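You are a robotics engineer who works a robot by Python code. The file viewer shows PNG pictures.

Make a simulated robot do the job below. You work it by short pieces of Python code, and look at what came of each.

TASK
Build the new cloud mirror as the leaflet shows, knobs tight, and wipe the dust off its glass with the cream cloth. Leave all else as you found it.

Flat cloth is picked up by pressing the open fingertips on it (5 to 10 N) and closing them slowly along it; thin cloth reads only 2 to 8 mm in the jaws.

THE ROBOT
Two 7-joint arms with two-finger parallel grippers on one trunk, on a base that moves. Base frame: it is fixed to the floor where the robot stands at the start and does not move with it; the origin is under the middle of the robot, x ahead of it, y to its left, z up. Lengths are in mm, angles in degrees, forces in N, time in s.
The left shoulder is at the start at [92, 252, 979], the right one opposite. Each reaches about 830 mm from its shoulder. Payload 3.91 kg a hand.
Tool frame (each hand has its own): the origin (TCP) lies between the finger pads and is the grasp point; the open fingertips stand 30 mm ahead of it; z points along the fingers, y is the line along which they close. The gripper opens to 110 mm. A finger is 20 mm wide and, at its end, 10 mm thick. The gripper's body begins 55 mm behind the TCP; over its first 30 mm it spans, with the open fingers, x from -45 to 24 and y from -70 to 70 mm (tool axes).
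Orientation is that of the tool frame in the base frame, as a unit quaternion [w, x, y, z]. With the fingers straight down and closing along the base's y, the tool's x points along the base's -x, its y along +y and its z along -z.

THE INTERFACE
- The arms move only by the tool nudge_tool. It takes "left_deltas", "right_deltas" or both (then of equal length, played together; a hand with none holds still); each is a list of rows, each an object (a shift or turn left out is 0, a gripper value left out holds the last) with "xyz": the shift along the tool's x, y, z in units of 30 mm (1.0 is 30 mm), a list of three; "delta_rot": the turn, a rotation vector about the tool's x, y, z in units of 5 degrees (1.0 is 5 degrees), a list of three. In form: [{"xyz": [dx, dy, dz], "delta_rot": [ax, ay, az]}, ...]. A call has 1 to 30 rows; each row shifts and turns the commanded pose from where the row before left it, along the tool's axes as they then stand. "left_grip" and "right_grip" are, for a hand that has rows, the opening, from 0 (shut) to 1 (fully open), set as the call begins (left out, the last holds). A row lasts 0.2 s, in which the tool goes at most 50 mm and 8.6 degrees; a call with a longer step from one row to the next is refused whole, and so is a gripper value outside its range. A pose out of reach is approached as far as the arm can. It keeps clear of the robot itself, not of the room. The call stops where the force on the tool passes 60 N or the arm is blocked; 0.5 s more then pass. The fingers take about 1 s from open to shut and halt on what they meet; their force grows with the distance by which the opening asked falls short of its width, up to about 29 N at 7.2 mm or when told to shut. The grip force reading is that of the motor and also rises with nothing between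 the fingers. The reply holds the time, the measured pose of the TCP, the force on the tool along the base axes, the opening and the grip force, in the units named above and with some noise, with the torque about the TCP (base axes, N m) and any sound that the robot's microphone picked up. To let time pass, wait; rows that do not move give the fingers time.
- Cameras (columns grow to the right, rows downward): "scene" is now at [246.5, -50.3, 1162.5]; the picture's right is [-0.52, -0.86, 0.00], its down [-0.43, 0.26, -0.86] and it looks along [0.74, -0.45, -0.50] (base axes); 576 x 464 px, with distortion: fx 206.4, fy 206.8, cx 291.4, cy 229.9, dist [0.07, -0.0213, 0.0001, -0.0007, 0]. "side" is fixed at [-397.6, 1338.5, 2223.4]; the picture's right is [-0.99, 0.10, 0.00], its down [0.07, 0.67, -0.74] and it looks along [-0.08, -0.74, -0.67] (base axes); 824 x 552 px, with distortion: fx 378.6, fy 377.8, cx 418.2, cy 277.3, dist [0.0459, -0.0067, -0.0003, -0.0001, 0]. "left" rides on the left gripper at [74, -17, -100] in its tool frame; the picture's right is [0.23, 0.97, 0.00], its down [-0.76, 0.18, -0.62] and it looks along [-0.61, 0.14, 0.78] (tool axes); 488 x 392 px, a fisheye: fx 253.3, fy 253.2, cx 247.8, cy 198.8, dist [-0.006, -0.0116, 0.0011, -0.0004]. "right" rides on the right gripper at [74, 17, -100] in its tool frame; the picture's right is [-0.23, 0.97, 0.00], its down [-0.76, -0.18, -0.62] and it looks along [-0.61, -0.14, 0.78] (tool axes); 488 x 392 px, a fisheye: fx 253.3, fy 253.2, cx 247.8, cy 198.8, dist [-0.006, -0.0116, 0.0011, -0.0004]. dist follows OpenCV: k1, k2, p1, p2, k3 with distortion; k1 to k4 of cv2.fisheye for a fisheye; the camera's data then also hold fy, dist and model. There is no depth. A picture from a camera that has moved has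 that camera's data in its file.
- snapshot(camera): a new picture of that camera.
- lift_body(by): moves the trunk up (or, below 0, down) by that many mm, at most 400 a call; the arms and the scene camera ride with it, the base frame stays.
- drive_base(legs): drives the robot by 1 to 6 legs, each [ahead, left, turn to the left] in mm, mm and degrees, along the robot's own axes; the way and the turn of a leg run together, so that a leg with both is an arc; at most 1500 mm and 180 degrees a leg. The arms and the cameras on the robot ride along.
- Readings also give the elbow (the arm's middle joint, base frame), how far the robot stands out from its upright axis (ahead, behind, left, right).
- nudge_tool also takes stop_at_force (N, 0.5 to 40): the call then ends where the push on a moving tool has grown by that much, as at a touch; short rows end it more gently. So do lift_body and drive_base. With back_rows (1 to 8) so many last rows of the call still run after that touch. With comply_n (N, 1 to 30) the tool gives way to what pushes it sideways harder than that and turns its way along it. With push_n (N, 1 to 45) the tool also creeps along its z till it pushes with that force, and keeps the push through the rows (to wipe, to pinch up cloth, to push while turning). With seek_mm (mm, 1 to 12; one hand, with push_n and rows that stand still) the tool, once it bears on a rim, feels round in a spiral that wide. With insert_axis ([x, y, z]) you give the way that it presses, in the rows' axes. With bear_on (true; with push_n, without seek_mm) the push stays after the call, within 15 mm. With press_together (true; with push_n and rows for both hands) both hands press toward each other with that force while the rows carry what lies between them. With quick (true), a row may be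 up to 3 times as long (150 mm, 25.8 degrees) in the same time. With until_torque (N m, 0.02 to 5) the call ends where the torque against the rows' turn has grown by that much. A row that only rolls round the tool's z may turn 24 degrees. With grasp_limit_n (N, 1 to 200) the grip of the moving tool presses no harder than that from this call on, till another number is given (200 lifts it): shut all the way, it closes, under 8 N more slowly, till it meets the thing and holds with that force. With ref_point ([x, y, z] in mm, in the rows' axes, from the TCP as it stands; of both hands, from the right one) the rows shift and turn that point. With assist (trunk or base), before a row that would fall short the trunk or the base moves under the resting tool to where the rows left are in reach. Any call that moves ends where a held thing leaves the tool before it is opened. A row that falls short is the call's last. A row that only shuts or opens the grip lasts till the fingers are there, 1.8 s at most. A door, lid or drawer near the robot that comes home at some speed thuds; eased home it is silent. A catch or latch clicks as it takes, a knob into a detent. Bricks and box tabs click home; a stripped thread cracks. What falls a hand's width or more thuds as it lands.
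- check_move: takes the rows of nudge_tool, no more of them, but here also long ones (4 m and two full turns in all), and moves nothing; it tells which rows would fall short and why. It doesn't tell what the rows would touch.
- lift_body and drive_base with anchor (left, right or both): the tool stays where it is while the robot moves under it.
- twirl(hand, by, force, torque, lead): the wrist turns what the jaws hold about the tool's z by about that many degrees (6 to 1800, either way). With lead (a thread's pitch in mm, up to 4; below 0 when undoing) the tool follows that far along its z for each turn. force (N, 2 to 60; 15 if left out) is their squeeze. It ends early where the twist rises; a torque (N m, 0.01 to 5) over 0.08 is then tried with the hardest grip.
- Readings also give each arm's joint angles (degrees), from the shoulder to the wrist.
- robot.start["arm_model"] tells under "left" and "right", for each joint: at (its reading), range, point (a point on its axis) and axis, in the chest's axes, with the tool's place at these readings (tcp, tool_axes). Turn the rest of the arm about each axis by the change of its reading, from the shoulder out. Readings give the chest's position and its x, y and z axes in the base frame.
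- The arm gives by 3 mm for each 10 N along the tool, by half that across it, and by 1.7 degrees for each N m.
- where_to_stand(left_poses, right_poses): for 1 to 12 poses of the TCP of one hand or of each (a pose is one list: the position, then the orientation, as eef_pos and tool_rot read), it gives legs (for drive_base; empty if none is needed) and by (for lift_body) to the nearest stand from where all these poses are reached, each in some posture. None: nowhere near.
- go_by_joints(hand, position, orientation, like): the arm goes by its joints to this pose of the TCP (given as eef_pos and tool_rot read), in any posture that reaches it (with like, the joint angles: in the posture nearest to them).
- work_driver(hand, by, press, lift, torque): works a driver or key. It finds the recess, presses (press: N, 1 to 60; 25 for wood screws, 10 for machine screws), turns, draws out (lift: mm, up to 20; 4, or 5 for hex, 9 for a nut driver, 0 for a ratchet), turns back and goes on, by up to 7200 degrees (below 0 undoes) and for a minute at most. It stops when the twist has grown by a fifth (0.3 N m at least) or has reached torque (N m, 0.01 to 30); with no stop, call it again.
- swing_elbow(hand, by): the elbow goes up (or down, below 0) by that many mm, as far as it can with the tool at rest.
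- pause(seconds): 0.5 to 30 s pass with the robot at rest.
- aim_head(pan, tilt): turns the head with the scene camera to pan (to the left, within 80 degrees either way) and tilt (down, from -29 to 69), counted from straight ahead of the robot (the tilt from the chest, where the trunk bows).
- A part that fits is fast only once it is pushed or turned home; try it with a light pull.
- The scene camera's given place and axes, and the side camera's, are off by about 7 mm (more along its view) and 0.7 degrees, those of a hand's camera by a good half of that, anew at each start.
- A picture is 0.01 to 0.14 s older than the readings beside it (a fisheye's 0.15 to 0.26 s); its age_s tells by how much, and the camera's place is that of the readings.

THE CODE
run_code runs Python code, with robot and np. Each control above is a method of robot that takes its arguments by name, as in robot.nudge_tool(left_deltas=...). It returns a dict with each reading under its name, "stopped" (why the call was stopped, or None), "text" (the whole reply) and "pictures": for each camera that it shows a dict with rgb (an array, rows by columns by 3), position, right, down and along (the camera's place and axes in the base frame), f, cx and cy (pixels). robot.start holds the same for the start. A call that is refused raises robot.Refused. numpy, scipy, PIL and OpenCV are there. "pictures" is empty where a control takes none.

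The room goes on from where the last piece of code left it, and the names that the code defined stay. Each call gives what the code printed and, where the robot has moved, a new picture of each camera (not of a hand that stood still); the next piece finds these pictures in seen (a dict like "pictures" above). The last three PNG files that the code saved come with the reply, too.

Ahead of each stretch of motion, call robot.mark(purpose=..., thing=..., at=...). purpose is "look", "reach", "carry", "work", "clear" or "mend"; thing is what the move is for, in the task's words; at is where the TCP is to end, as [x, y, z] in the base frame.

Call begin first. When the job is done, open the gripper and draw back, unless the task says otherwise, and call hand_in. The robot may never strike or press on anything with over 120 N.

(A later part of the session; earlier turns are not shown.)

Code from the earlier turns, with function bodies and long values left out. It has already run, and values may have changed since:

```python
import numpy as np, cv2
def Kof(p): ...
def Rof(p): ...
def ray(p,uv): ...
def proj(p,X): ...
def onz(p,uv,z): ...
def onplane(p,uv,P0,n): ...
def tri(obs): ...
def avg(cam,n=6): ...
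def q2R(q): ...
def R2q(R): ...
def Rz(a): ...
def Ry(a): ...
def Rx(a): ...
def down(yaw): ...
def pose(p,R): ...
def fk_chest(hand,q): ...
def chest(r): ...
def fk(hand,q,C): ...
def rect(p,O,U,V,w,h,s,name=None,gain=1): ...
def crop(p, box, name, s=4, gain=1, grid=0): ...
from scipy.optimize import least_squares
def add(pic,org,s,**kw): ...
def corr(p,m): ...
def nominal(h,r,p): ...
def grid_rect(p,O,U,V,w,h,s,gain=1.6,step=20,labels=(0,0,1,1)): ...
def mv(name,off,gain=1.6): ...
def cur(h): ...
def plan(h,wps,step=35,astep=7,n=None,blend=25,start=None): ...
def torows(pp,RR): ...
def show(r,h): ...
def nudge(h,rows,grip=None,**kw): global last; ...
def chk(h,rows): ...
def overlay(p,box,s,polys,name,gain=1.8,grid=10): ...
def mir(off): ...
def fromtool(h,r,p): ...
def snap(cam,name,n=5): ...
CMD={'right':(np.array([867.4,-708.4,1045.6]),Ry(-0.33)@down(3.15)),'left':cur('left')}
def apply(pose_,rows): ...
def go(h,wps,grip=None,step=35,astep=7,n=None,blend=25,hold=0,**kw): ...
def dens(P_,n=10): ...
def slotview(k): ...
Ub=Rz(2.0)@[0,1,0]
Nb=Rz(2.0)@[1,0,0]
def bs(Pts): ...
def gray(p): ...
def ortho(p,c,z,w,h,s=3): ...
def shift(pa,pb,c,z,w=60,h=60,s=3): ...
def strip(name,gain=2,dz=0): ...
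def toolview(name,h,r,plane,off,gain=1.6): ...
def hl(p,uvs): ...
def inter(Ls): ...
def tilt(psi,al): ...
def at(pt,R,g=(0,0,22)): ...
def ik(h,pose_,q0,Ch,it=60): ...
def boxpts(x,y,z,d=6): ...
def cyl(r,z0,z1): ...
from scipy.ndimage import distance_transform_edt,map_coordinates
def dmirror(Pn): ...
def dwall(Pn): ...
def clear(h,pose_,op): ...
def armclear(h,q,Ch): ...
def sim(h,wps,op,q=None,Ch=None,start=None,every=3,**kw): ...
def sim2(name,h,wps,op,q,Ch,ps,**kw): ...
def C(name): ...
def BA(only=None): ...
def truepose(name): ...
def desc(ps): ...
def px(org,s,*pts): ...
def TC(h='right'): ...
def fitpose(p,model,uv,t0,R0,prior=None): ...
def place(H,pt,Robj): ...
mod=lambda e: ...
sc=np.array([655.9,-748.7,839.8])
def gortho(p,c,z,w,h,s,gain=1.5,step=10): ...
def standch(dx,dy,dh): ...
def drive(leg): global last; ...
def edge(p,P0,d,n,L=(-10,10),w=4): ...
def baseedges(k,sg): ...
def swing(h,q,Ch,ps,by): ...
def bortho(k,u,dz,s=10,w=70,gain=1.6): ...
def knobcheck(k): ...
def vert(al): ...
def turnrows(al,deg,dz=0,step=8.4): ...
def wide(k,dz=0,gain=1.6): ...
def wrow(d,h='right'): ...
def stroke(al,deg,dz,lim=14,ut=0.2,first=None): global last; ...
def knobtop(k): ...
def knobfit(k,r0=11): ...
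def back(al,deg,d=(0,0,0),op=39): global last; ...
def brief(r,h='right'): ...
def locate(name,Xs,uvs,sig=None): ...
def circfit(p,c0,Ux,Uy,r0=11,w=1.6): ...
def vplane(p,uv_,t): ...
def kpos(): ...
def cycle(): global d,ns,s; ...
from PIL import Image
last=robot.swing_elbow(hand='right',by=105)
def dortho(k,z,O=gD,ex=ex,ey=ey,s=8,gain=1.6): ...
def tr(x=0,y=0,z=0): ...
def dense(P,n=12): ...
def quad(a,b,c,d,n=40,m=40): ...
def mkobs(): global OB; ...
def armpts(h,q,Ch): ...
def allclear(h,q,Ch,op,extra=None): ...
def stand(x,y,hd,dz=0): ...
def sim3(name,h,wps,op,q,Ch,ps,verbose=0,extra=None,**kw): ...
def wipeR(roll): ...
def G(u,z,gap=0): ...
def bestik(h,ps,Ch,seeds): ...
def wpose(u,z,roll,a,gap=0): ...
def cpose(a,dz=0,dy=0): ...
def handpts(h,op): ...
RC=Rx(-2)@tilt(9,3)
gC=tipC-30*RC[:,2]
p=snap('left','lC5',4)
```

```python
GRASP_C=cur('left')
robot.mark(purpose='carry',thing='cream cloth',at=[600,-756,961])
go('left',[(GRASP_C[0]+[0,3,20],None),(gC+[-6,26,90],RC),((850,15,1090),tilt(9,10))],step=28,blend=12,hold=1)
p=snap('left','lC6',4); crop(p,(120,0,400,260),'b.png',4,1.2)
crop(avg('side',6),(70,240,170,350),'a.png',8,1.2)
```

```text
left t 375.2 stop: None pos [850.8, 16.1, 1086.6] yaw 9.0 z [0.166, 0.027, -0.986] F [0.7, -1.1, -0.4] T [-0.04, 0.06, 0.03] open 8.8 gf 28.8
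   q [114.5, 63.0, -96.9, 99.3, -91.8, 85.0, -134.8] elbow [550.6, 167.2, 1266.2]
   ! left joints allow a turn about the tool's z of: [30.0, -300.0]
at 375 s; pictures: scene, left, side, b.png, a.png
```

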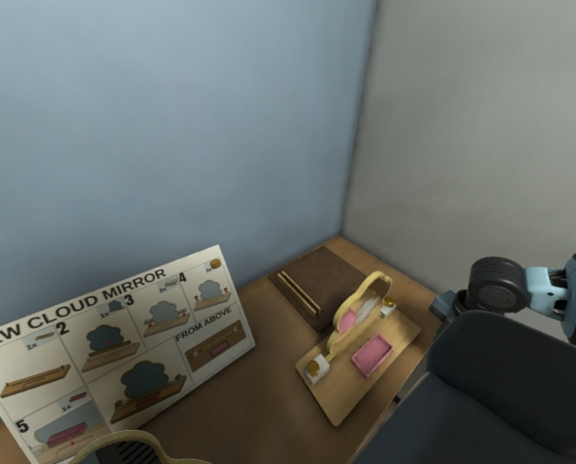

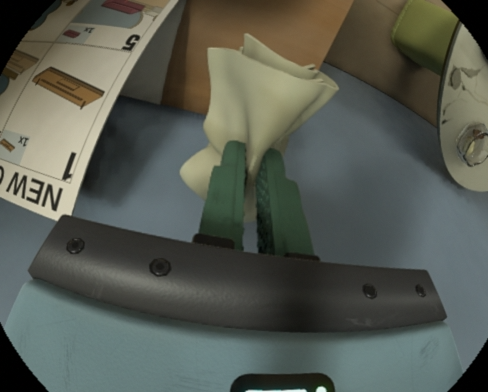

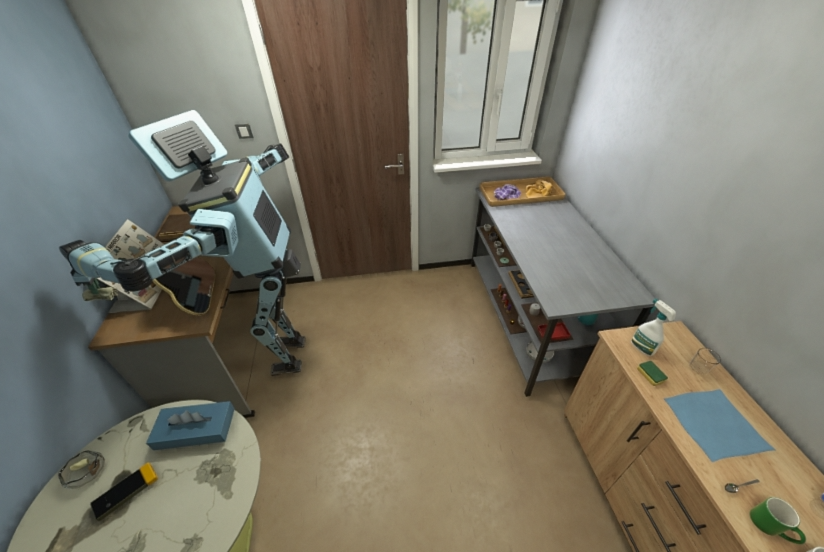

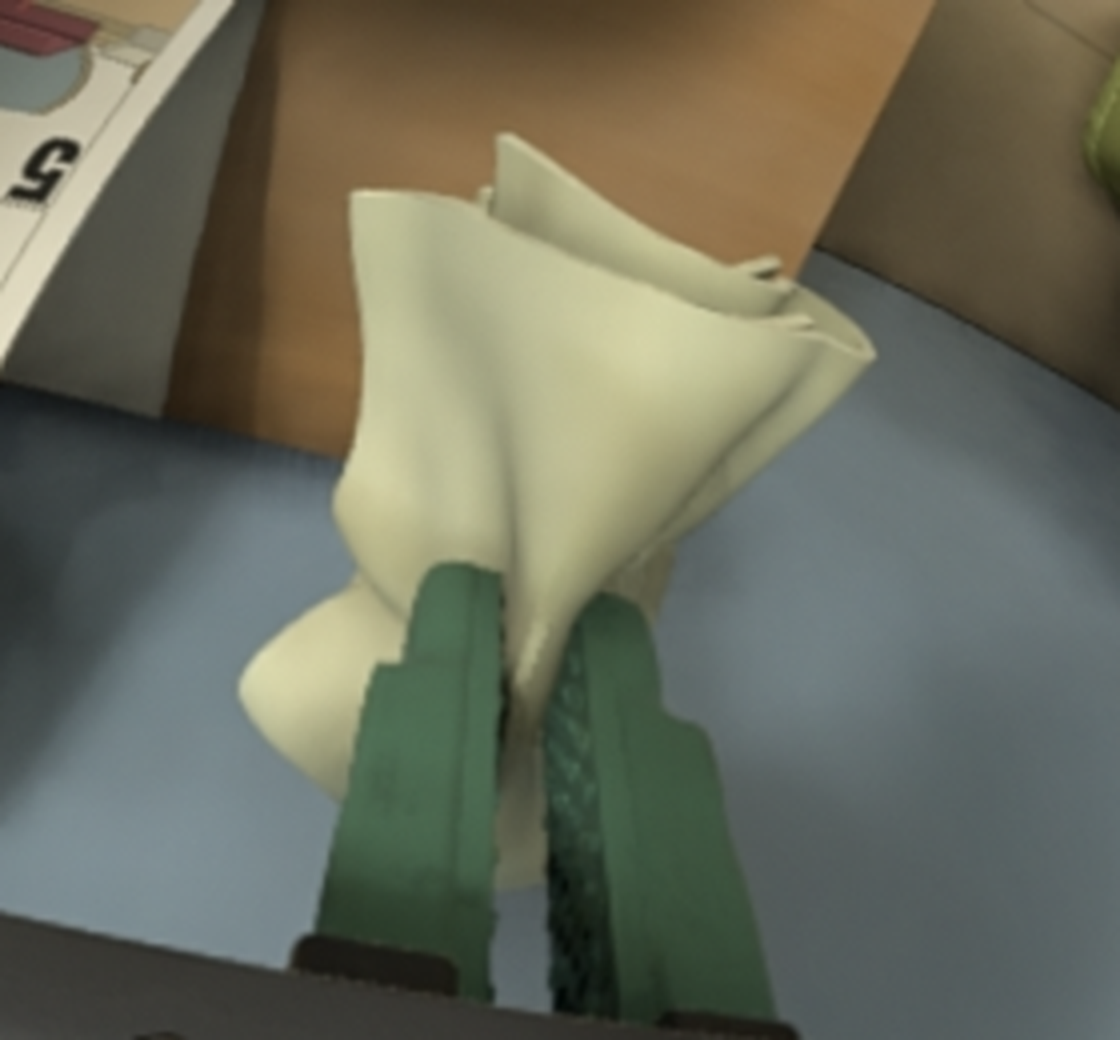

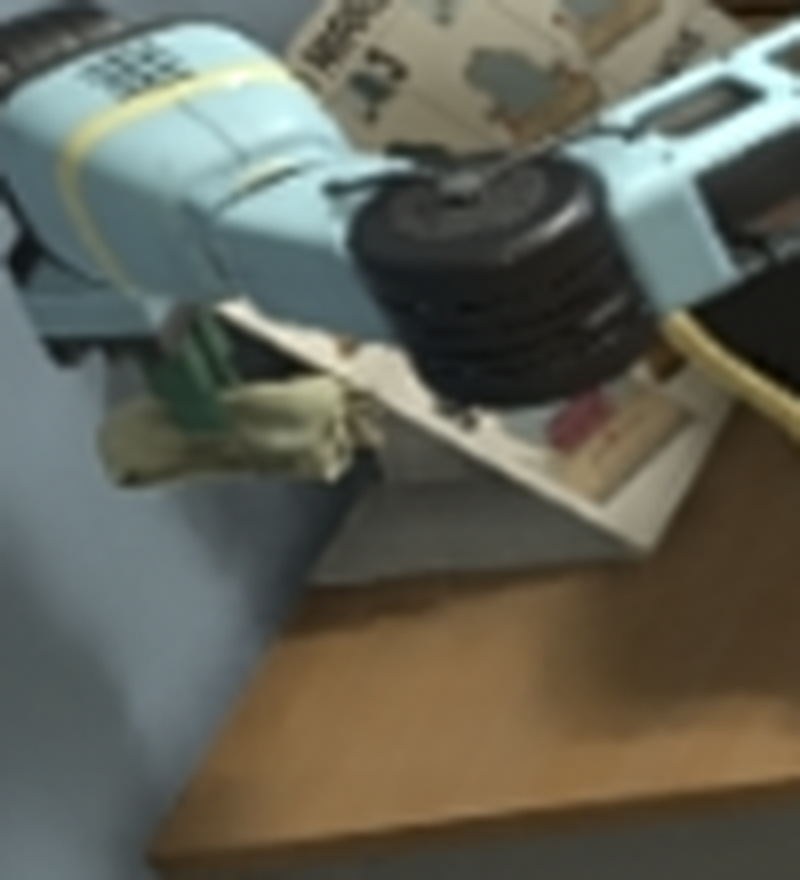

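```python
def RW(yaw=-8,pitch=10,roll=-80): return Rz(2+yaw)@Ry(pitch)@Rz(-2)@wipeR(roll)
def WP(u,z,gap,R):
    P=sc+Nb*(-6.5-gap)+Ub*u; P[2]=z; return (P-30*R[:,2],R)
clothpts=boxpts((-55,60),(-35,35),(25,55))
def arcleg(x,y,hd):
    b=np.array(last['robot x, y, heading']); th=np.radians(hd-b[2]); d=(Rz(-b[2])@np.array([x-b[0],y-b[1],0]))[:2]
    V=np.array([[np.sin(th),-(1-np.cos(th))],[1-np.cos(th),np.sin(th)]])/th; al=np.linalg.solve(V,d); return [float(al[0]),float(al[1]),float(hd-b[2])]
def arcpt(leg,t):
    b=np.array(last['robot x, y, heading']); th=np.radians(leg[2]*t); V=np.array([[np.sin(th),-(1-np.cos(th))],[1-np.cos(th),np.sin(th)]])/th
    d=Rz(b[2])[:2,:2]@V@np.array(leg[:2])*t; return (b[0]+d[0],b[1]+d[1],b[2]+leg[2]*t)
def mins(L): return {k:np.min([c[k] for c in L],0).tolist() for k in L[0] if np.min([c[k] for c in L])<130}
Ch0=chest(last); qL=np.array(last['left_joint angles']); qR=np.array(last['right_joint angles'])
wc=[((835,-5,1160),tilt(5,18)),((810,-110,1185),tilt(5,30))]
qc,pc=sim3('carry','left',wc,9,qL,Ch0,CMD['left'],extra=clothpts)
print(RW()[:,2],RW()[:,0])
for st in ((0,-455,-42),(20,-480,-38),(-20,-480,-45)):
    leg=arcleg(*st); print('==',st,np.round(leg))
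    print(' L',mins([allclear('left',qc,stand(*arcpt(leg,t)),9,clothpts) for t in np.linspace(.1,1,10)]),' R',mins([allclear('right',qR,stand(*arcpt(leg,t)),22) for t in np.linspace(.1,1,10)]))
    Ch=stand(*st); ps=fk('left',qc,Ch)[:2]; print(' hand',ps[0].round())
    for R_ in (RW(-8,10,-85),RW(0,15,-85)):
        ww=[WP(10,1030,90,R_),WP(45,1015,10,R_),WP(-60,1015,10,R_),WP(-60,905,10,R_),WP(45,905,10,R_)]
        sim3('wipe','left',ww,9,qc,Ch,ps)
        rows=plan('left',wc,start=CMD['left'],n=3)+plan('left',ww,start=ps,n=26,blend=1)
        print('   ',chk('left',rows)[:400])
```

```text
carry 7  {'leaf': [64, 213], 'wall': [62, 121]} q [124, 58, -91, 123, -101, 87, -110] mg [46, 81, 51, 21, 63, 28, 38] elb [ 568.  149. 1303.]
[ 1.  -0.1 -0.2] [0.1 1.  0.2]
== (0, -455, -42) [-304. -212.  -42.]
 L {'old': [70, 180], 'leaf': [101, 296], 'wall': [112, 236]}  R {'desk': [118, 282], 'wall': [94, 124]}
 hand [ 513. -572. 1185.]
wipe 29  {'base': [22, 122], 'desk': [42, 106], 'new': [6, 151]} q [98, 9, -140, 75, -156, 89, -133] mg [46, 17, 7, 21, 8, 13, 24] elb [ 451. -484. 1178.]
    every row is in reach
wipe 28  {'base': [32, 132], 'desk': [50, 121], 'new': [5, 149]} q [98, 6, -137, 70, -146, 89, -137] mg [46, 11, 10, 21, 18, 13, 17] elb [ 444. -494. 1180.]
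    every row is in reach
== (20, -480, -38) [-283. -218.  -38.]
 L {'old': [71, 182], 'leaf': [101, 296], 'wall': [112, 235]}  R {'base': [126, 271], 'desk': [115, 280], 'wall': [82, 112]}
 hand [ 540. -561. 1185.]
wipe 29  {'base': [22, 122], 'desk': [42, 106], 'new': [6, 147]} q [99, 6, -141, 79, -156, 91, -132] mg [46, 15, 6, 21, 8, 12, 26] elb [ 464. -491. 1182.]
    every row is in reach
wipe 28  {'base': [32, 132], 'desk': [50, 121], 'new': [5, 145]} q [99, 4, -138, 75, -146, 91, -135] mg [46, 11, 9, 21, 18, 11, 20] elb [ 457. -501. 1185.]
    every row is in reach
== (-20, -480, -45) [-309. -252.  -45.]
 L {'old': [77, 176], 'leaf': [101, 295], 'wall': [112, 236]}  R {'desk': [120, 283], 'wall': [81, 111]}
 hand [ 486. -623. 1185.]
wipe 29  {'base': [22, 122], 'desk': [42, 106], 'new': [6, 148]} q [99, 17, -141, 81, -159, 90, -131] mg [46, 27, 6, 21, 5, 12, 26] elb [ 458. -494. 1186.]
    every row is in reach
wipe 28  {'base': [32, 132], 'desk': [50, 121], 'new': [5, 146]} q [100, 15, -137, 77, -149, 90, -135] mg [46, 23, 10, 21, 15, 11, 22] elb [ 453. -503. 1188.]
    every row is in reach
at 375 s; pictures: scene, side
```

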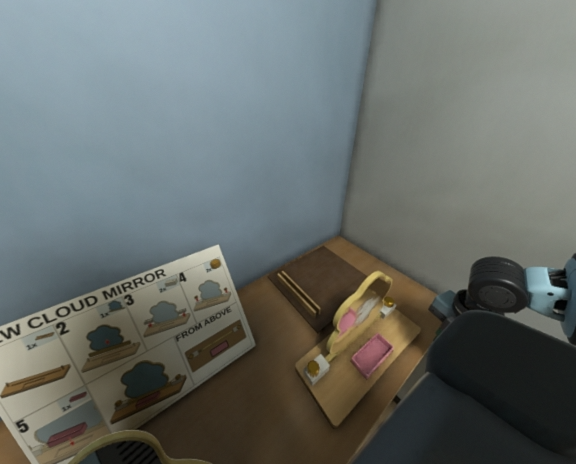

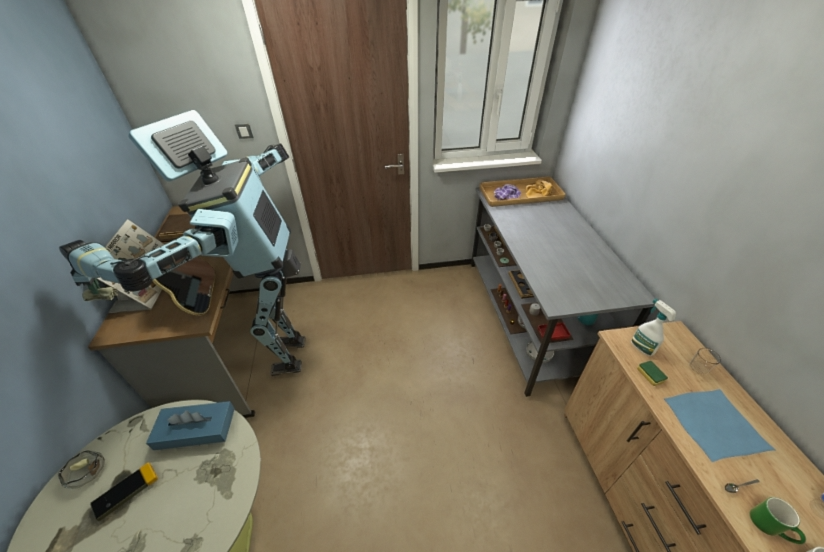

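```python
go('left',wc)
print(allclear('left',np.array(last['left_joint angles']),chest(last),9,clothpts))
drive(arcleg(0,-452,-42))
show(last,'left')
last=robot.aim_head(pan=22,tilt=25); print(last['stopped'],last['head pan, tilt'])
p=snap('scene','sW0',8)
def mortho(k,gain=1.4,s=4,N=-6.5): return grid_rect(C(k),np.r_[(sc+Nb*N+Ub*120)[:2],1090],-Ub,[0,0,-1],240,260,s,gain,10,(120,1090,-1,-1))
Image.fromarray(mortho('sW0')).save('a.png')
```

```text
left t 377.1 stop: None pos [810.9, -109.6, 1183.1] yaw 4.9 z [0.492, 0.041, -0.87] F [0.2, -0.1, -0.2] T [0.0, 0.02, 0.05] open 8.9 gf 29.6
   q [122.7, 57.9, -90.9, 123.3, -100.9, 87.1, -109.7] elbow [567.8, 147.2, 1299.1]
   ! left joints allow a turn about the tool's z of: [60.0, -280.0]
{'old': (100, 201), 'leaf': (89, 287), 'base': (500, 571), 'desk': (286, 367), 'new': (438, 416), 'wall': (96, 218)}
base [   7.3 -451.3  -42.3] None
right t 379.9 stop: None pos [-211.9, -917.1, 945.4] yaw 37.7 z [0.004, -0.001, -1.0] F [0.3, 0.5, 0.0] T [0.04, 0.01, -0.01] open 21.8 gf 0.0
   q [98.3, 123.4, -110.0, 137.8, 73.4, -71.5, -63.3] elbow [-457.2, -763.6, 1239.3]
left t 379.9 stop: None pos [519.8, -568.1, 1181.3] yaw -37.3 z [0.389, -0.299, -0.871] F [0.3, -0.5, 0.8] T [-0.03, 0.03, 0.08] open 7.6 gf 27.2
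   q [122.7, 57.9, -90.9, 123.3, -100.9, 87.1, -109.7] elbow [513.6, -213.3, 1299.4]
None [22.0, 25.1]
at 382 s; pictures: scene, right, left, side, a.png
```

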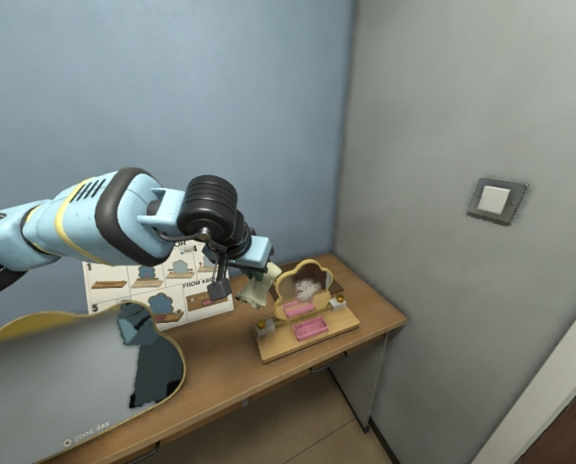

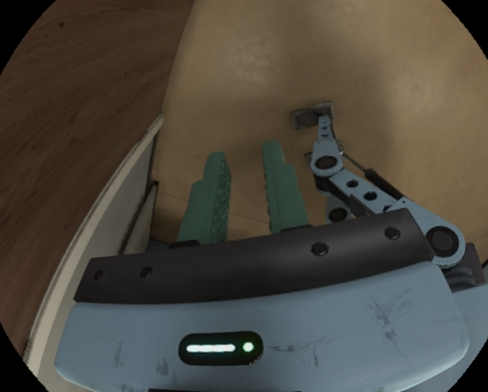

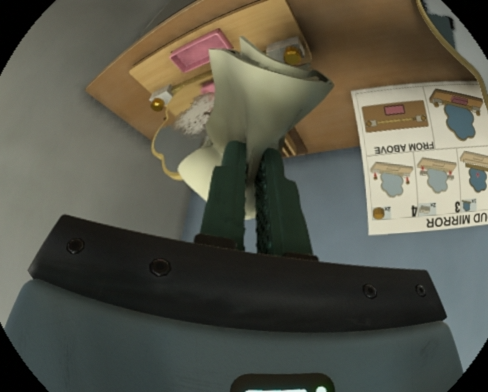

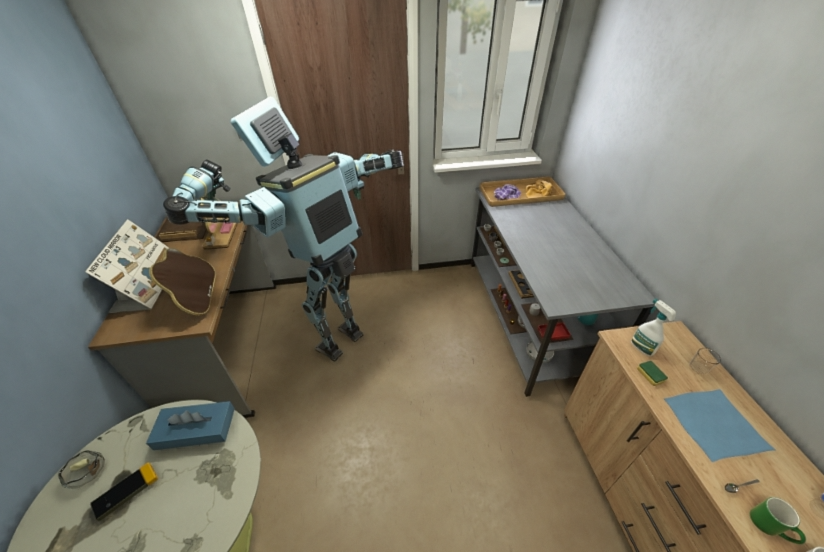

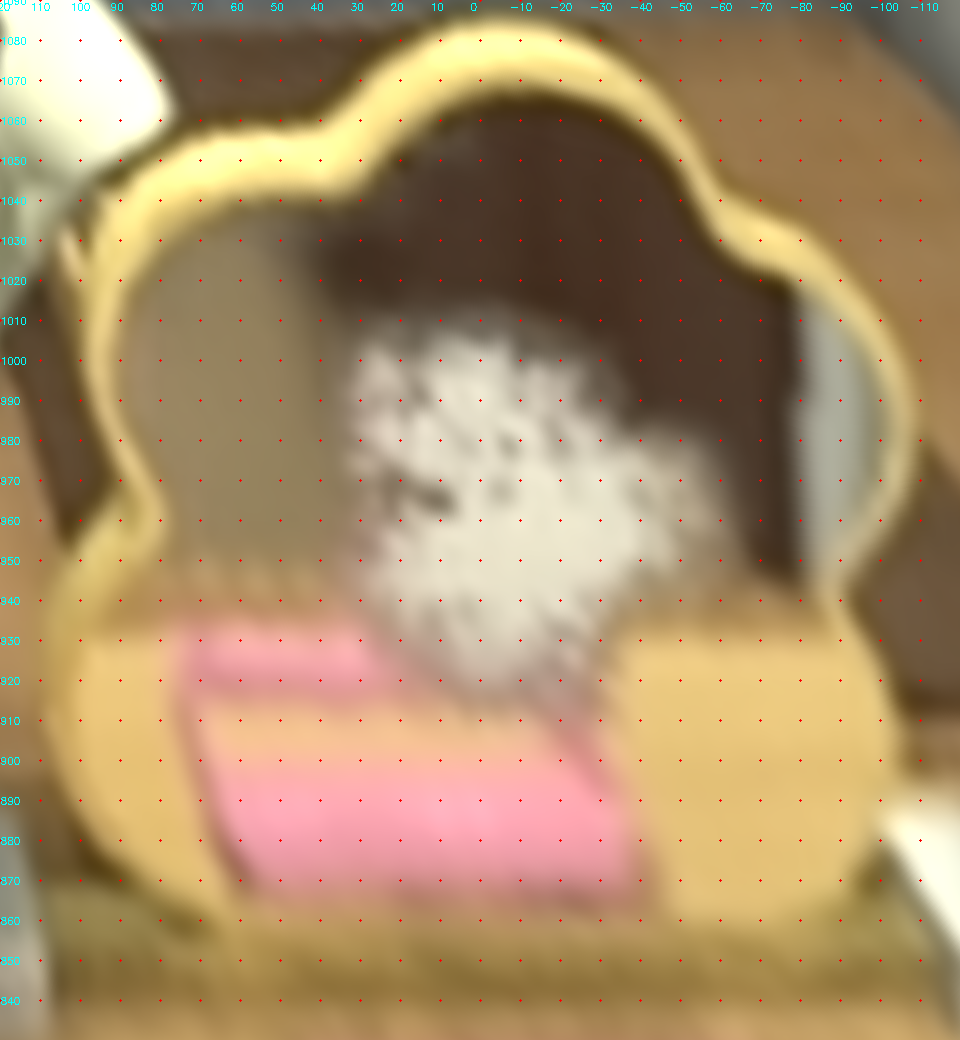

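```python
crop(C('sW0'),(190,220,370,370),'a.png',6,1.3,10)
p=snap('left','lW0',5); crop(p,(120,0,400,260),'b.png',4,1.3)
print(last['left_opening'],last['left_grasp_force'],last['time'])
r=robot.snapshot(camera='left'); print(r['text'][:300])
Image.fromarray(mortho('lW0')).save('c.png')
```

```text
7.6 27.0 381.7
taken
at 382 s; pictures: a.png, b.png, c.png
```

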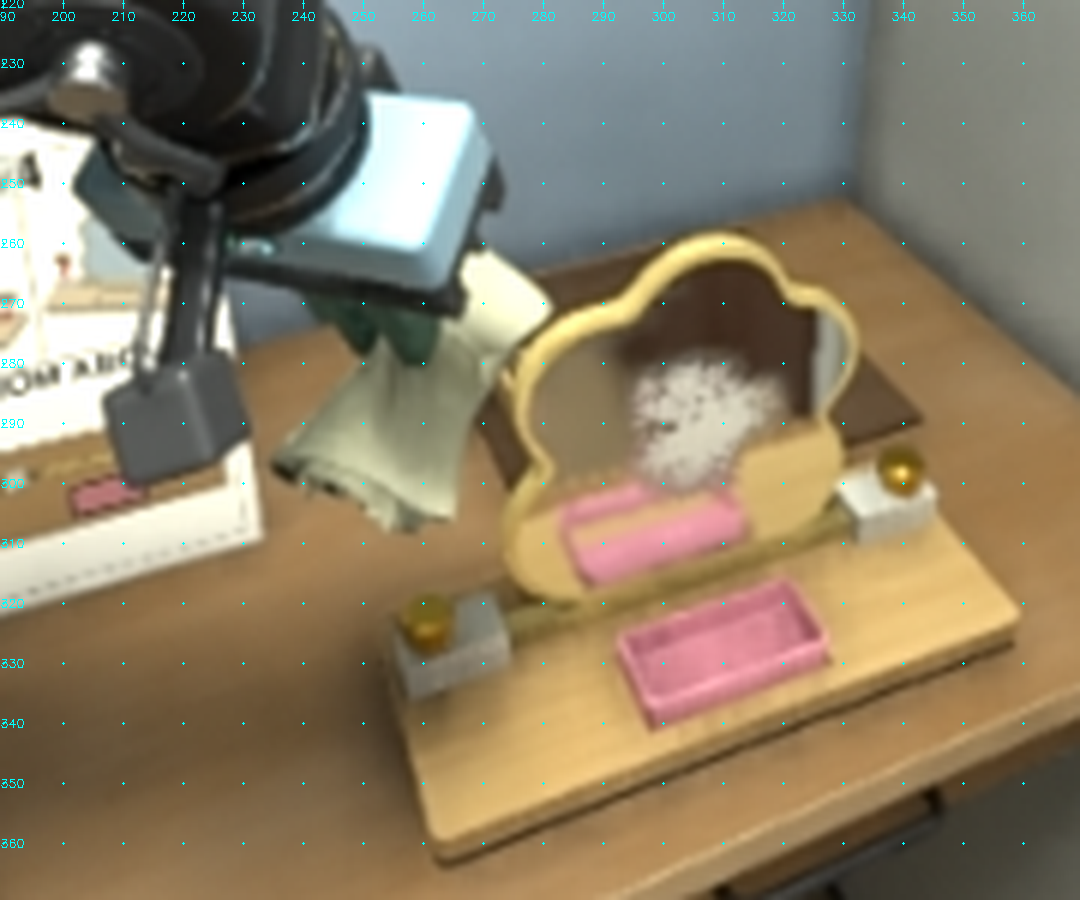

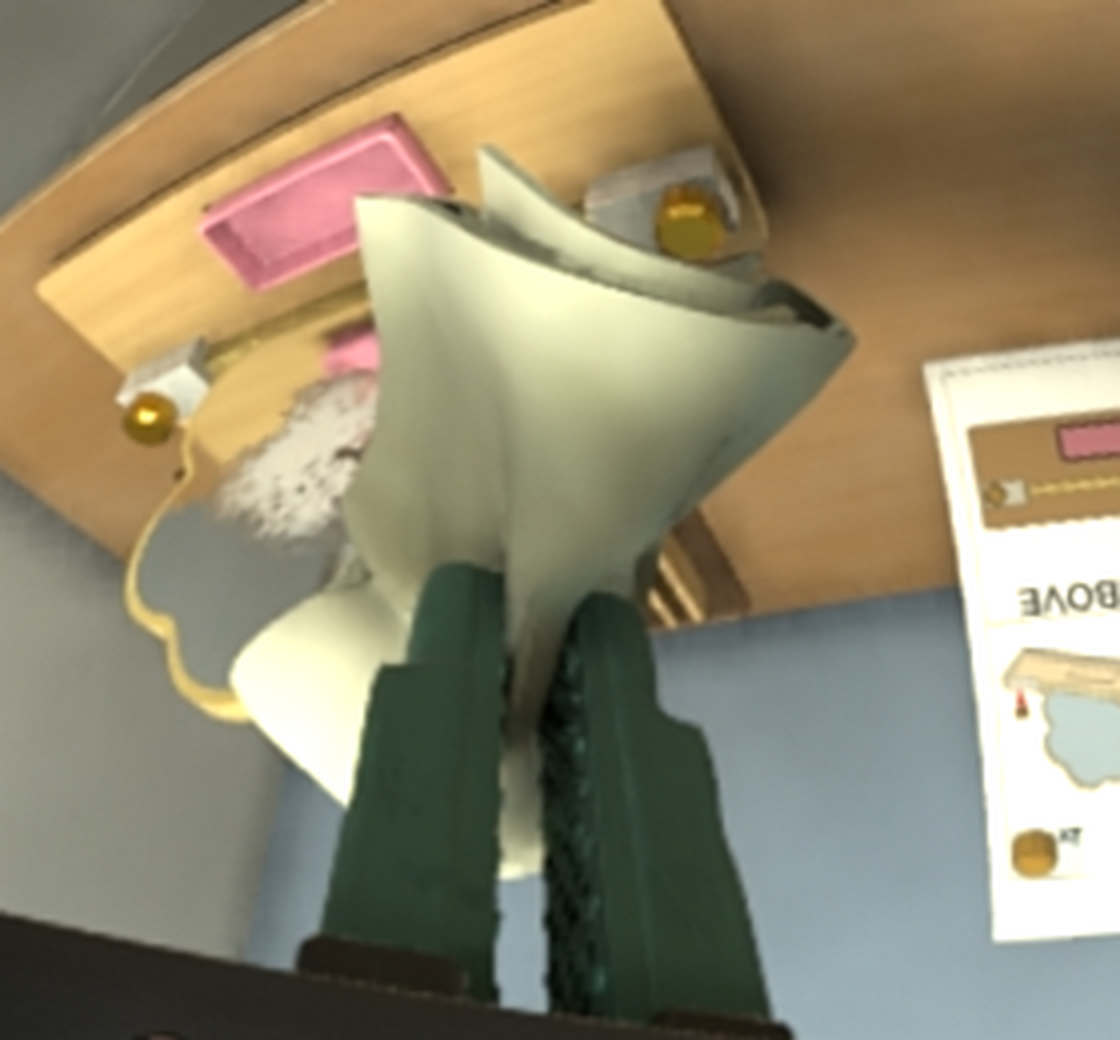

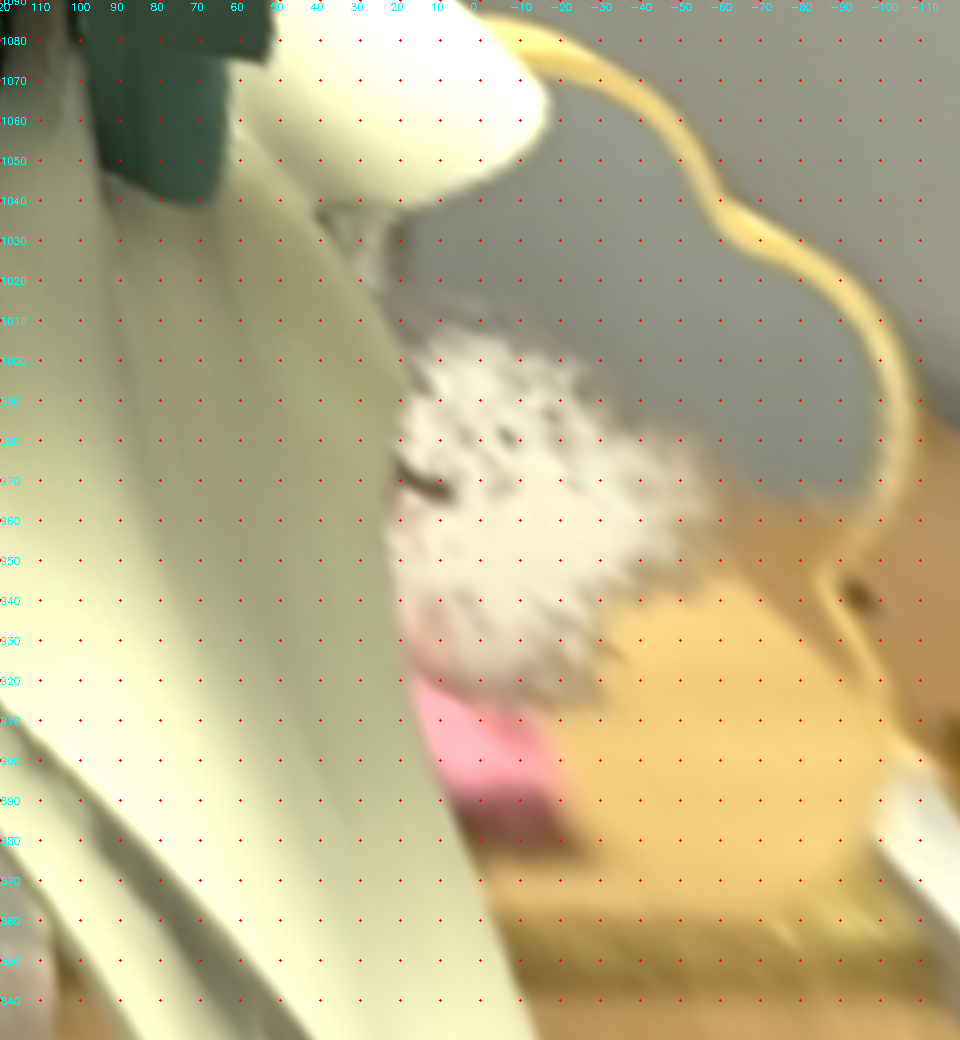

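```python
R_=RW(-3,10,-87); CMD['left']=cur('left'); qL=np.array(last['left_joint angles'])
ww=[WP(45,1025,85,R_),WP(28,1000,40,R_)]
sim3('in','left',ww,8,qL,chest(last),CMD['left'],verbose=2,extra=clothpts)
robot.mark(purpose='carry',thing='cream cloth',at=[float(v) for v in ww[-1][0]])
go('left',ww,hold=1)
print(allclear('left',np.array(last['left_joint angles']),chest(last),8))
p=snap('left','lW1',4); crop(p,(0,0,488,392),'b.png',2,1.2)
p=snap('scene','sW1',5); crop(p,(190,220,370,400),'a.png',5,1.3,10)
```

```text
0 [ 517. -572. 1179.]  [123, 57, -92, 123, -102, 88, -110] [ 514. -222. 1302.] {}
   2 [ 519. -591. 1159.]  [122, 50, -96, 122, -109, 92, -112] [ 518. -261. 1307.] {}
   4 [ 522. -611. 1136.]  [121, 42, -102, 120, -117, 96, -115] [ 517. -305. 1309.] {}
   6 [ 524. -631. 1114.]  [120, 35, -108, 116, -123, 100, -118] [ 512. -349. 1307.] {'new': (84, 271)}
   8 [ 527. -651. 1092.]  [118, 27, -114, 112, -129, 103, -122] [ 501. -391. 1302.] {'new': (70, 251)}
   10 [ 529. -671. 1069.]  [117, 20, -120, 106, -135, 105, -126] [ 486. -432. 1293.] {'new': (57, 236)}
   12 [ 532. -691. 1047.]  [114, 12, -127, 100, -139, 106, -130] [ 466. -469. 1279.] {'new': (53, 224)}
   14 [ 548. -711. 1023.]  [111, 7, -133, 91, -143, 104, -135] [ 451. -493. 1258.] {'new': (38, 205)}
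   16 [ 579. -722. 1005.]  [108, 7, -135, 83, -145, 98, -137] [ 451. -495. 1242.] {'base': (85, 207), 'new': (5, 179)}
in 17  {'base': [85, 207], 'new': [5, 179]} q [108, 7, -135, 83, -145, 98, -137] mg [47, 30, 12, 21, 19, 9, 35] elb [ 451. -495. 1242.]
left t 385.5 stop: None pos [580.7, -720.6, 1002.9] yaw -108.2 z [0.985, -0.015, -0.17] F [0.3, -1.0, 0.0] T [-0.04, 0.02, 0.01] open 7.1 gf 25.1
   q [108.3, 6.7, -135.0, 83.4, -145.4, 98.1, -136.5] elbow [450.3, -493.7, 1239.9]
   ! left joints allow a turn about the tool's z of: [40.0, -320.0]
{'old': (286, 290), 'leaf': (316, 428), 'base': (113, 205), 'desk': (137, 202), 'new': (35, 178), 'wall': (342, 353)}
at 386 s; pictures: scene, left, side, b.png, a.png
```

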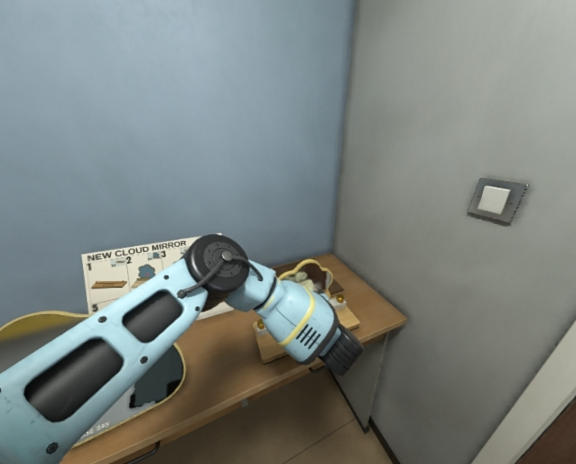

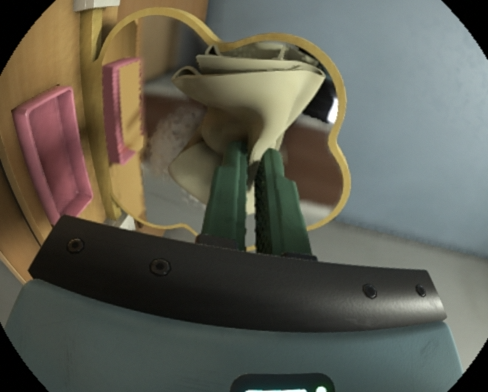

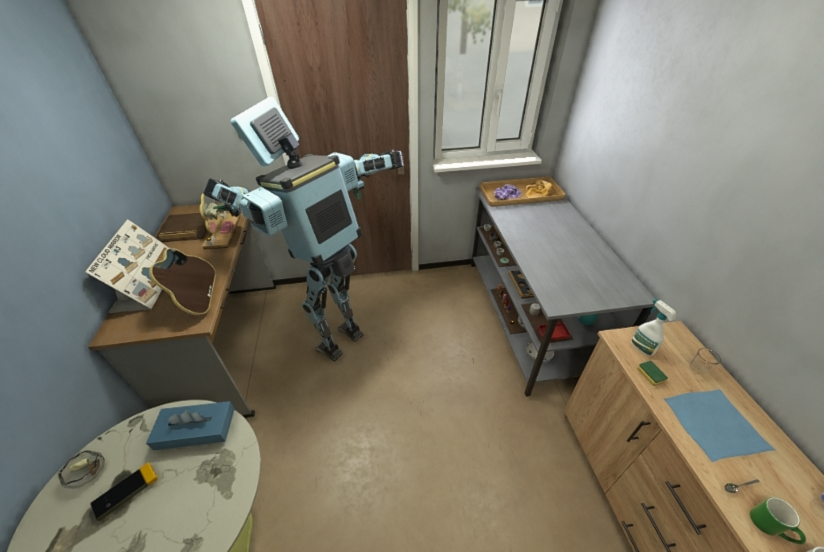

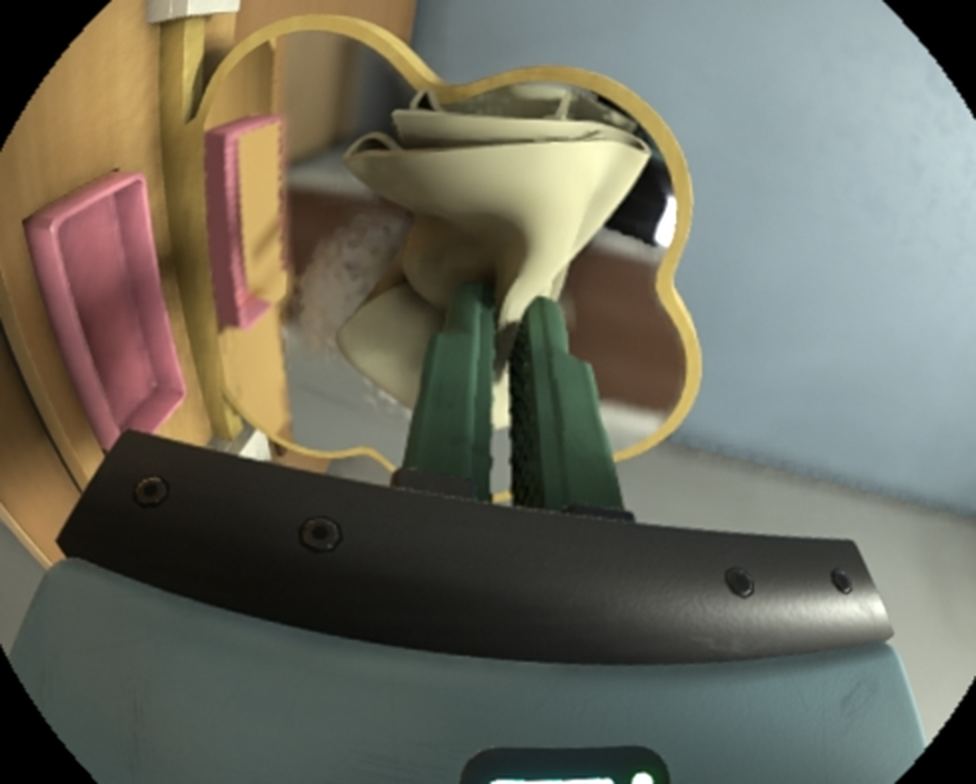

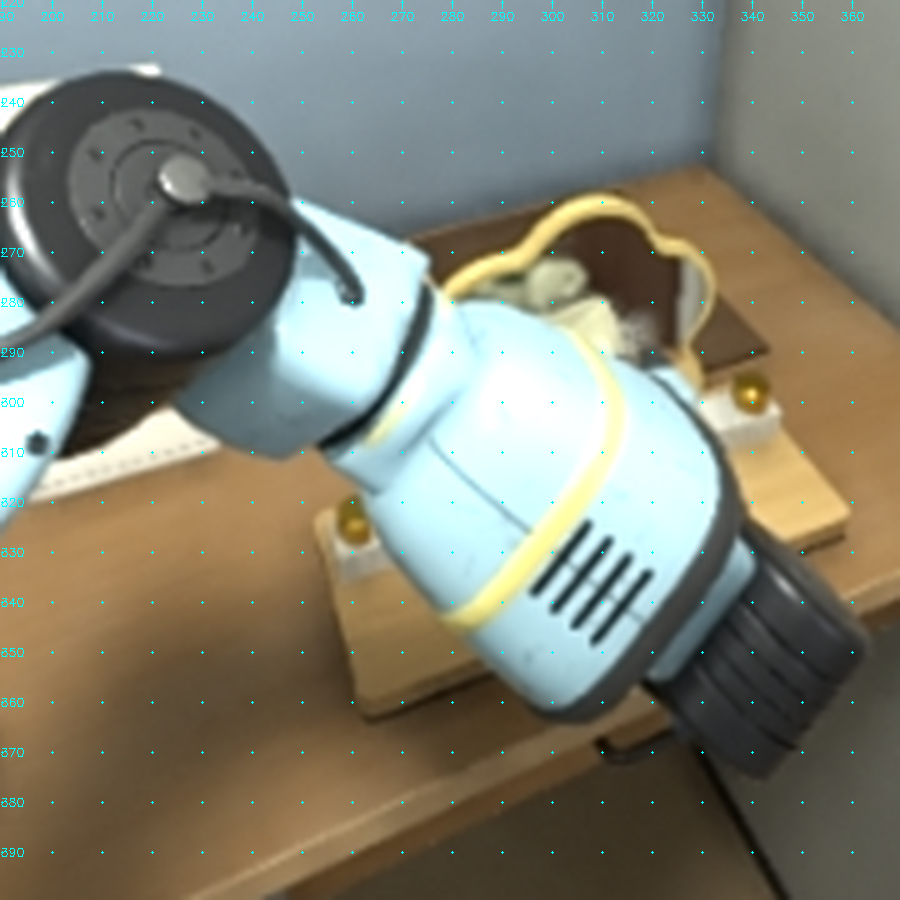

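```python
robot.mark(purpose='work',thing='dust on the new cloud mirror glass',at=[float(v) for v in WP(-10,915,10,R_)[0]])
go('left',[WP(28,998,5,R_)],step=4.5,blend=1,stop_at_force=2.5)
def tipb(): c_=cur('left'); b=bs(c_[0]+30*c_[1][:,2]); return np.r_[-6.5-b[0],b[1],b[2]+sc[2]].round(1)
print('gap,u,z',tipb())
p=snap('left','lW2',4); crop(p,(0,0,488,392),'b.png',2,1.2)
p=snap('scene','sW2',5); crop(p,(190,220,370,400),'a.png',5,1.3,10)
```

```text
left t 388.0 stop: stopped in row 8 (left hand): the force on the tool changed by as much as was asked; the commanded pose now lies on the row's line, as far along as the tool got pos [604.6, -720.1, 1002.0] yaw -108.2 z [0.985, -0.016, -0.173] F [-0.4, 0.2, -0.3] T [-0.04, -0.01, 0.0] open 7.1 gf 25.0
   q [108.1, 7.7, -136.1, 80.3, -146.2, 94.3, -137.6] elbow [458.3, -485.7, 1241.1]
   ! left joints allow a turn about the tool's z of: [40.0, -320.0]
   ! stopped in row 8 (left hand): the force on the tool changed by as much as was asked; the commanded pose now lies on the row's line, as far along as the tool got
gap,u,z [ 14.3  28.9 996.8]
at 388 s; pictures: scene, left, side, b.png, a.png
```

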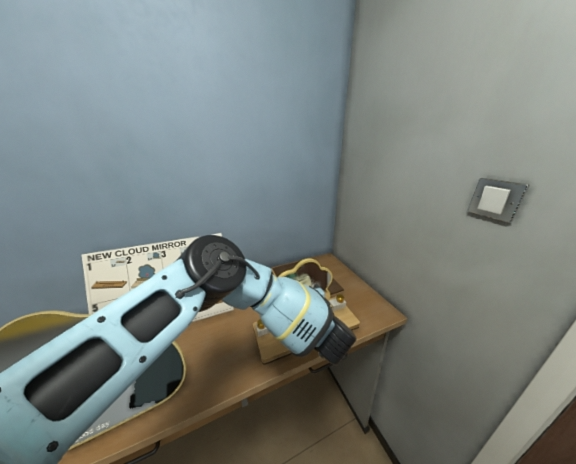

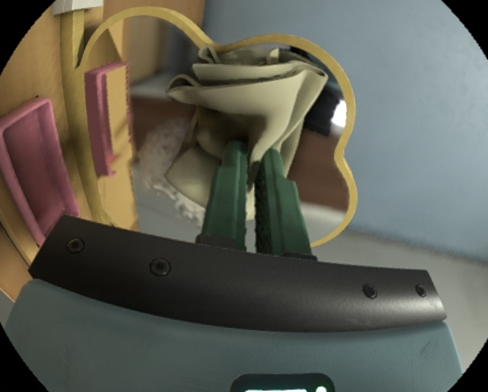

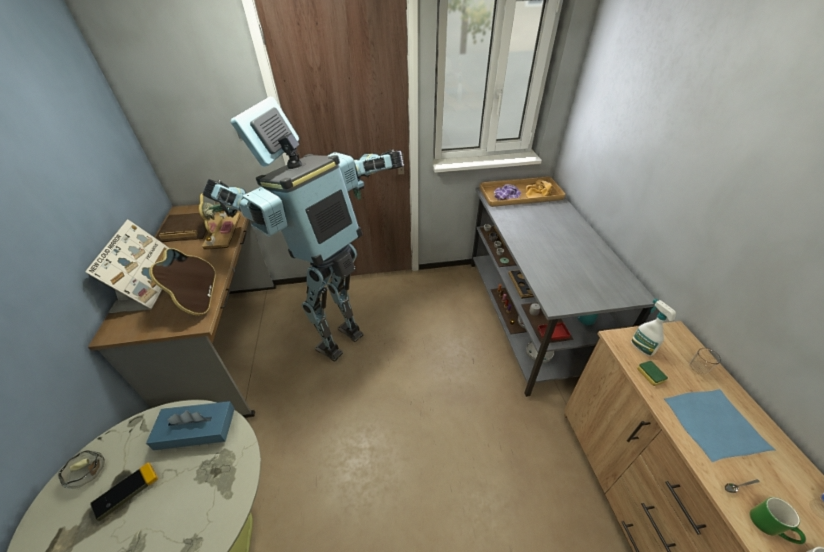

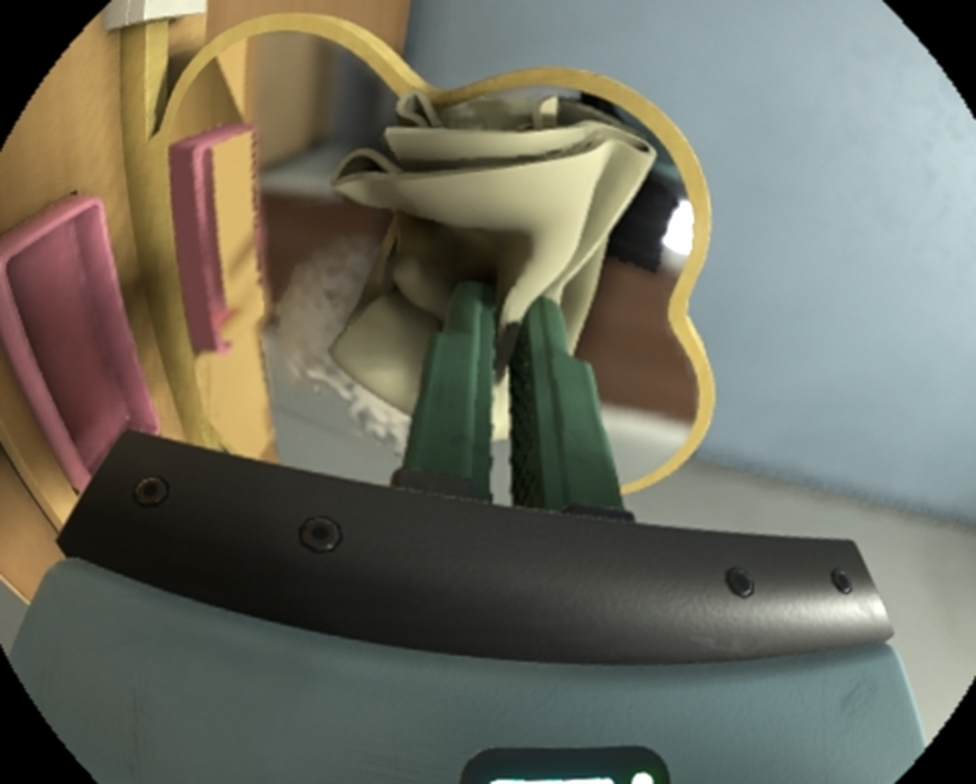

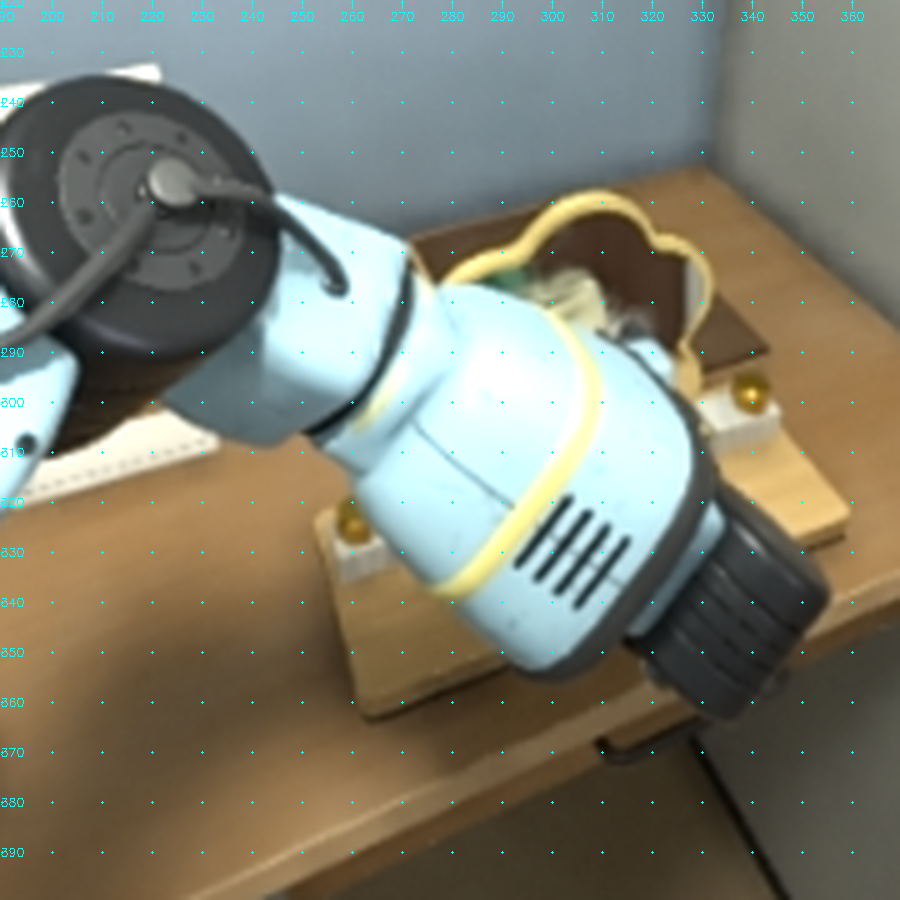

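```python
def shift(k0,k1,box):
    x0,y0,x1,y1=box; A=np.asarray(C(k0)['rgb'],float).mean(2); B=np.asarray(C(k1)['rgb'],float).mean(2); yy,xx=np.mgrid[y0:y1,x0:x1]
    s=least_squares(lambda v:(map_coordinates(B,[yy+v[1],xx+v[0]],order=3)*(1+v[2])-A[y0:y1,x0:x1]).ravel(),[0.01,0.01,0],diff_step=None); return s.x[:2].round(2).tolist()
BX={'top':(297,255,326,268),'rightlobe':(324,266,337,290),'baseR':(348,315,362,331),'baseL':(257,352,275,367),'knobR':(334,293,346,304),'deskcorner':(395,310,412,328),'leaflet':(82,250,100,268)}
for k,b in BX.items(): print(k,shift('sW1','sW2',b),shift('sW0','sW1',b))
```

```text
top [-0.72, -0.79] [0.06, 0.0]
rightlobe [0.46, -0.43] [0.06, 0.0]
baseR [0.04, -0.05] [0.03, -0.01]
baseL [0.09, -0.02] [-0.18, 0.18]
knobR [-0.04, -0.01] [0.07, 0.01]
deskcorner [-0.02, 0.01] [0.02, -0.01]
leaflet [0.03, 0.03] [-0.26, -3.47]
at 388 s; pictures: none, as the robot has not moved
```

```python
def wipe(pts,F=2.5,step=13):
    g_=tipb()[0]; CMD['left']=cur('left'); R0=CMD['left'][1]
    go('left',[WP(u,z,g_,R0) for u,z in pts],step=step,blend=9,push_n=F,insert_axis=(R0.T@Nb).tolist())
    print('gap,u,z',tipb())
wipe([(-42,1001),(-55,982),(32,980)])
p=snap('left','lW3',4); crop(p,(0,0,488,392),'b.png',2,1.2)
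p=snap('scene','sW3',5); crop(p,(190,220,370,400),'a.png',5,1.3,10)
for k,b in BX.items(): print(k,shift('sW1','sW3',b))
```

```text
left t 391.8 stop: None pos [608.1, -716.8, 985.9] yaw -108.5 z [0.985, -0.018, -0.171] F [-2.4, -0.2, -0.4] T [-0.04, -0.01, -0.02] open 7.1 gf 24.3
   q [106.6, 7.1, -137.9, 78.7, -146.4, 92.9, -135.9] elbow [453.3, -490.6, 1232.9]
   ! left joints allow a turn about the tool's z of: [40.0, -320.0]
gap,u,z [ 10.6  32.  980.8]
top [-1.09, -1.11]
rightlobe [0.5, -0.67]
baseR [-0.06, -0.03]
baseL [0.0, -0.06]
knobR [-0.09, 0.01]
deskcorner [-0.14, -0.06]
leaflet [0.0, 0.06]
at 392 s; pictures: scene, left, side, b.png, a.png
```

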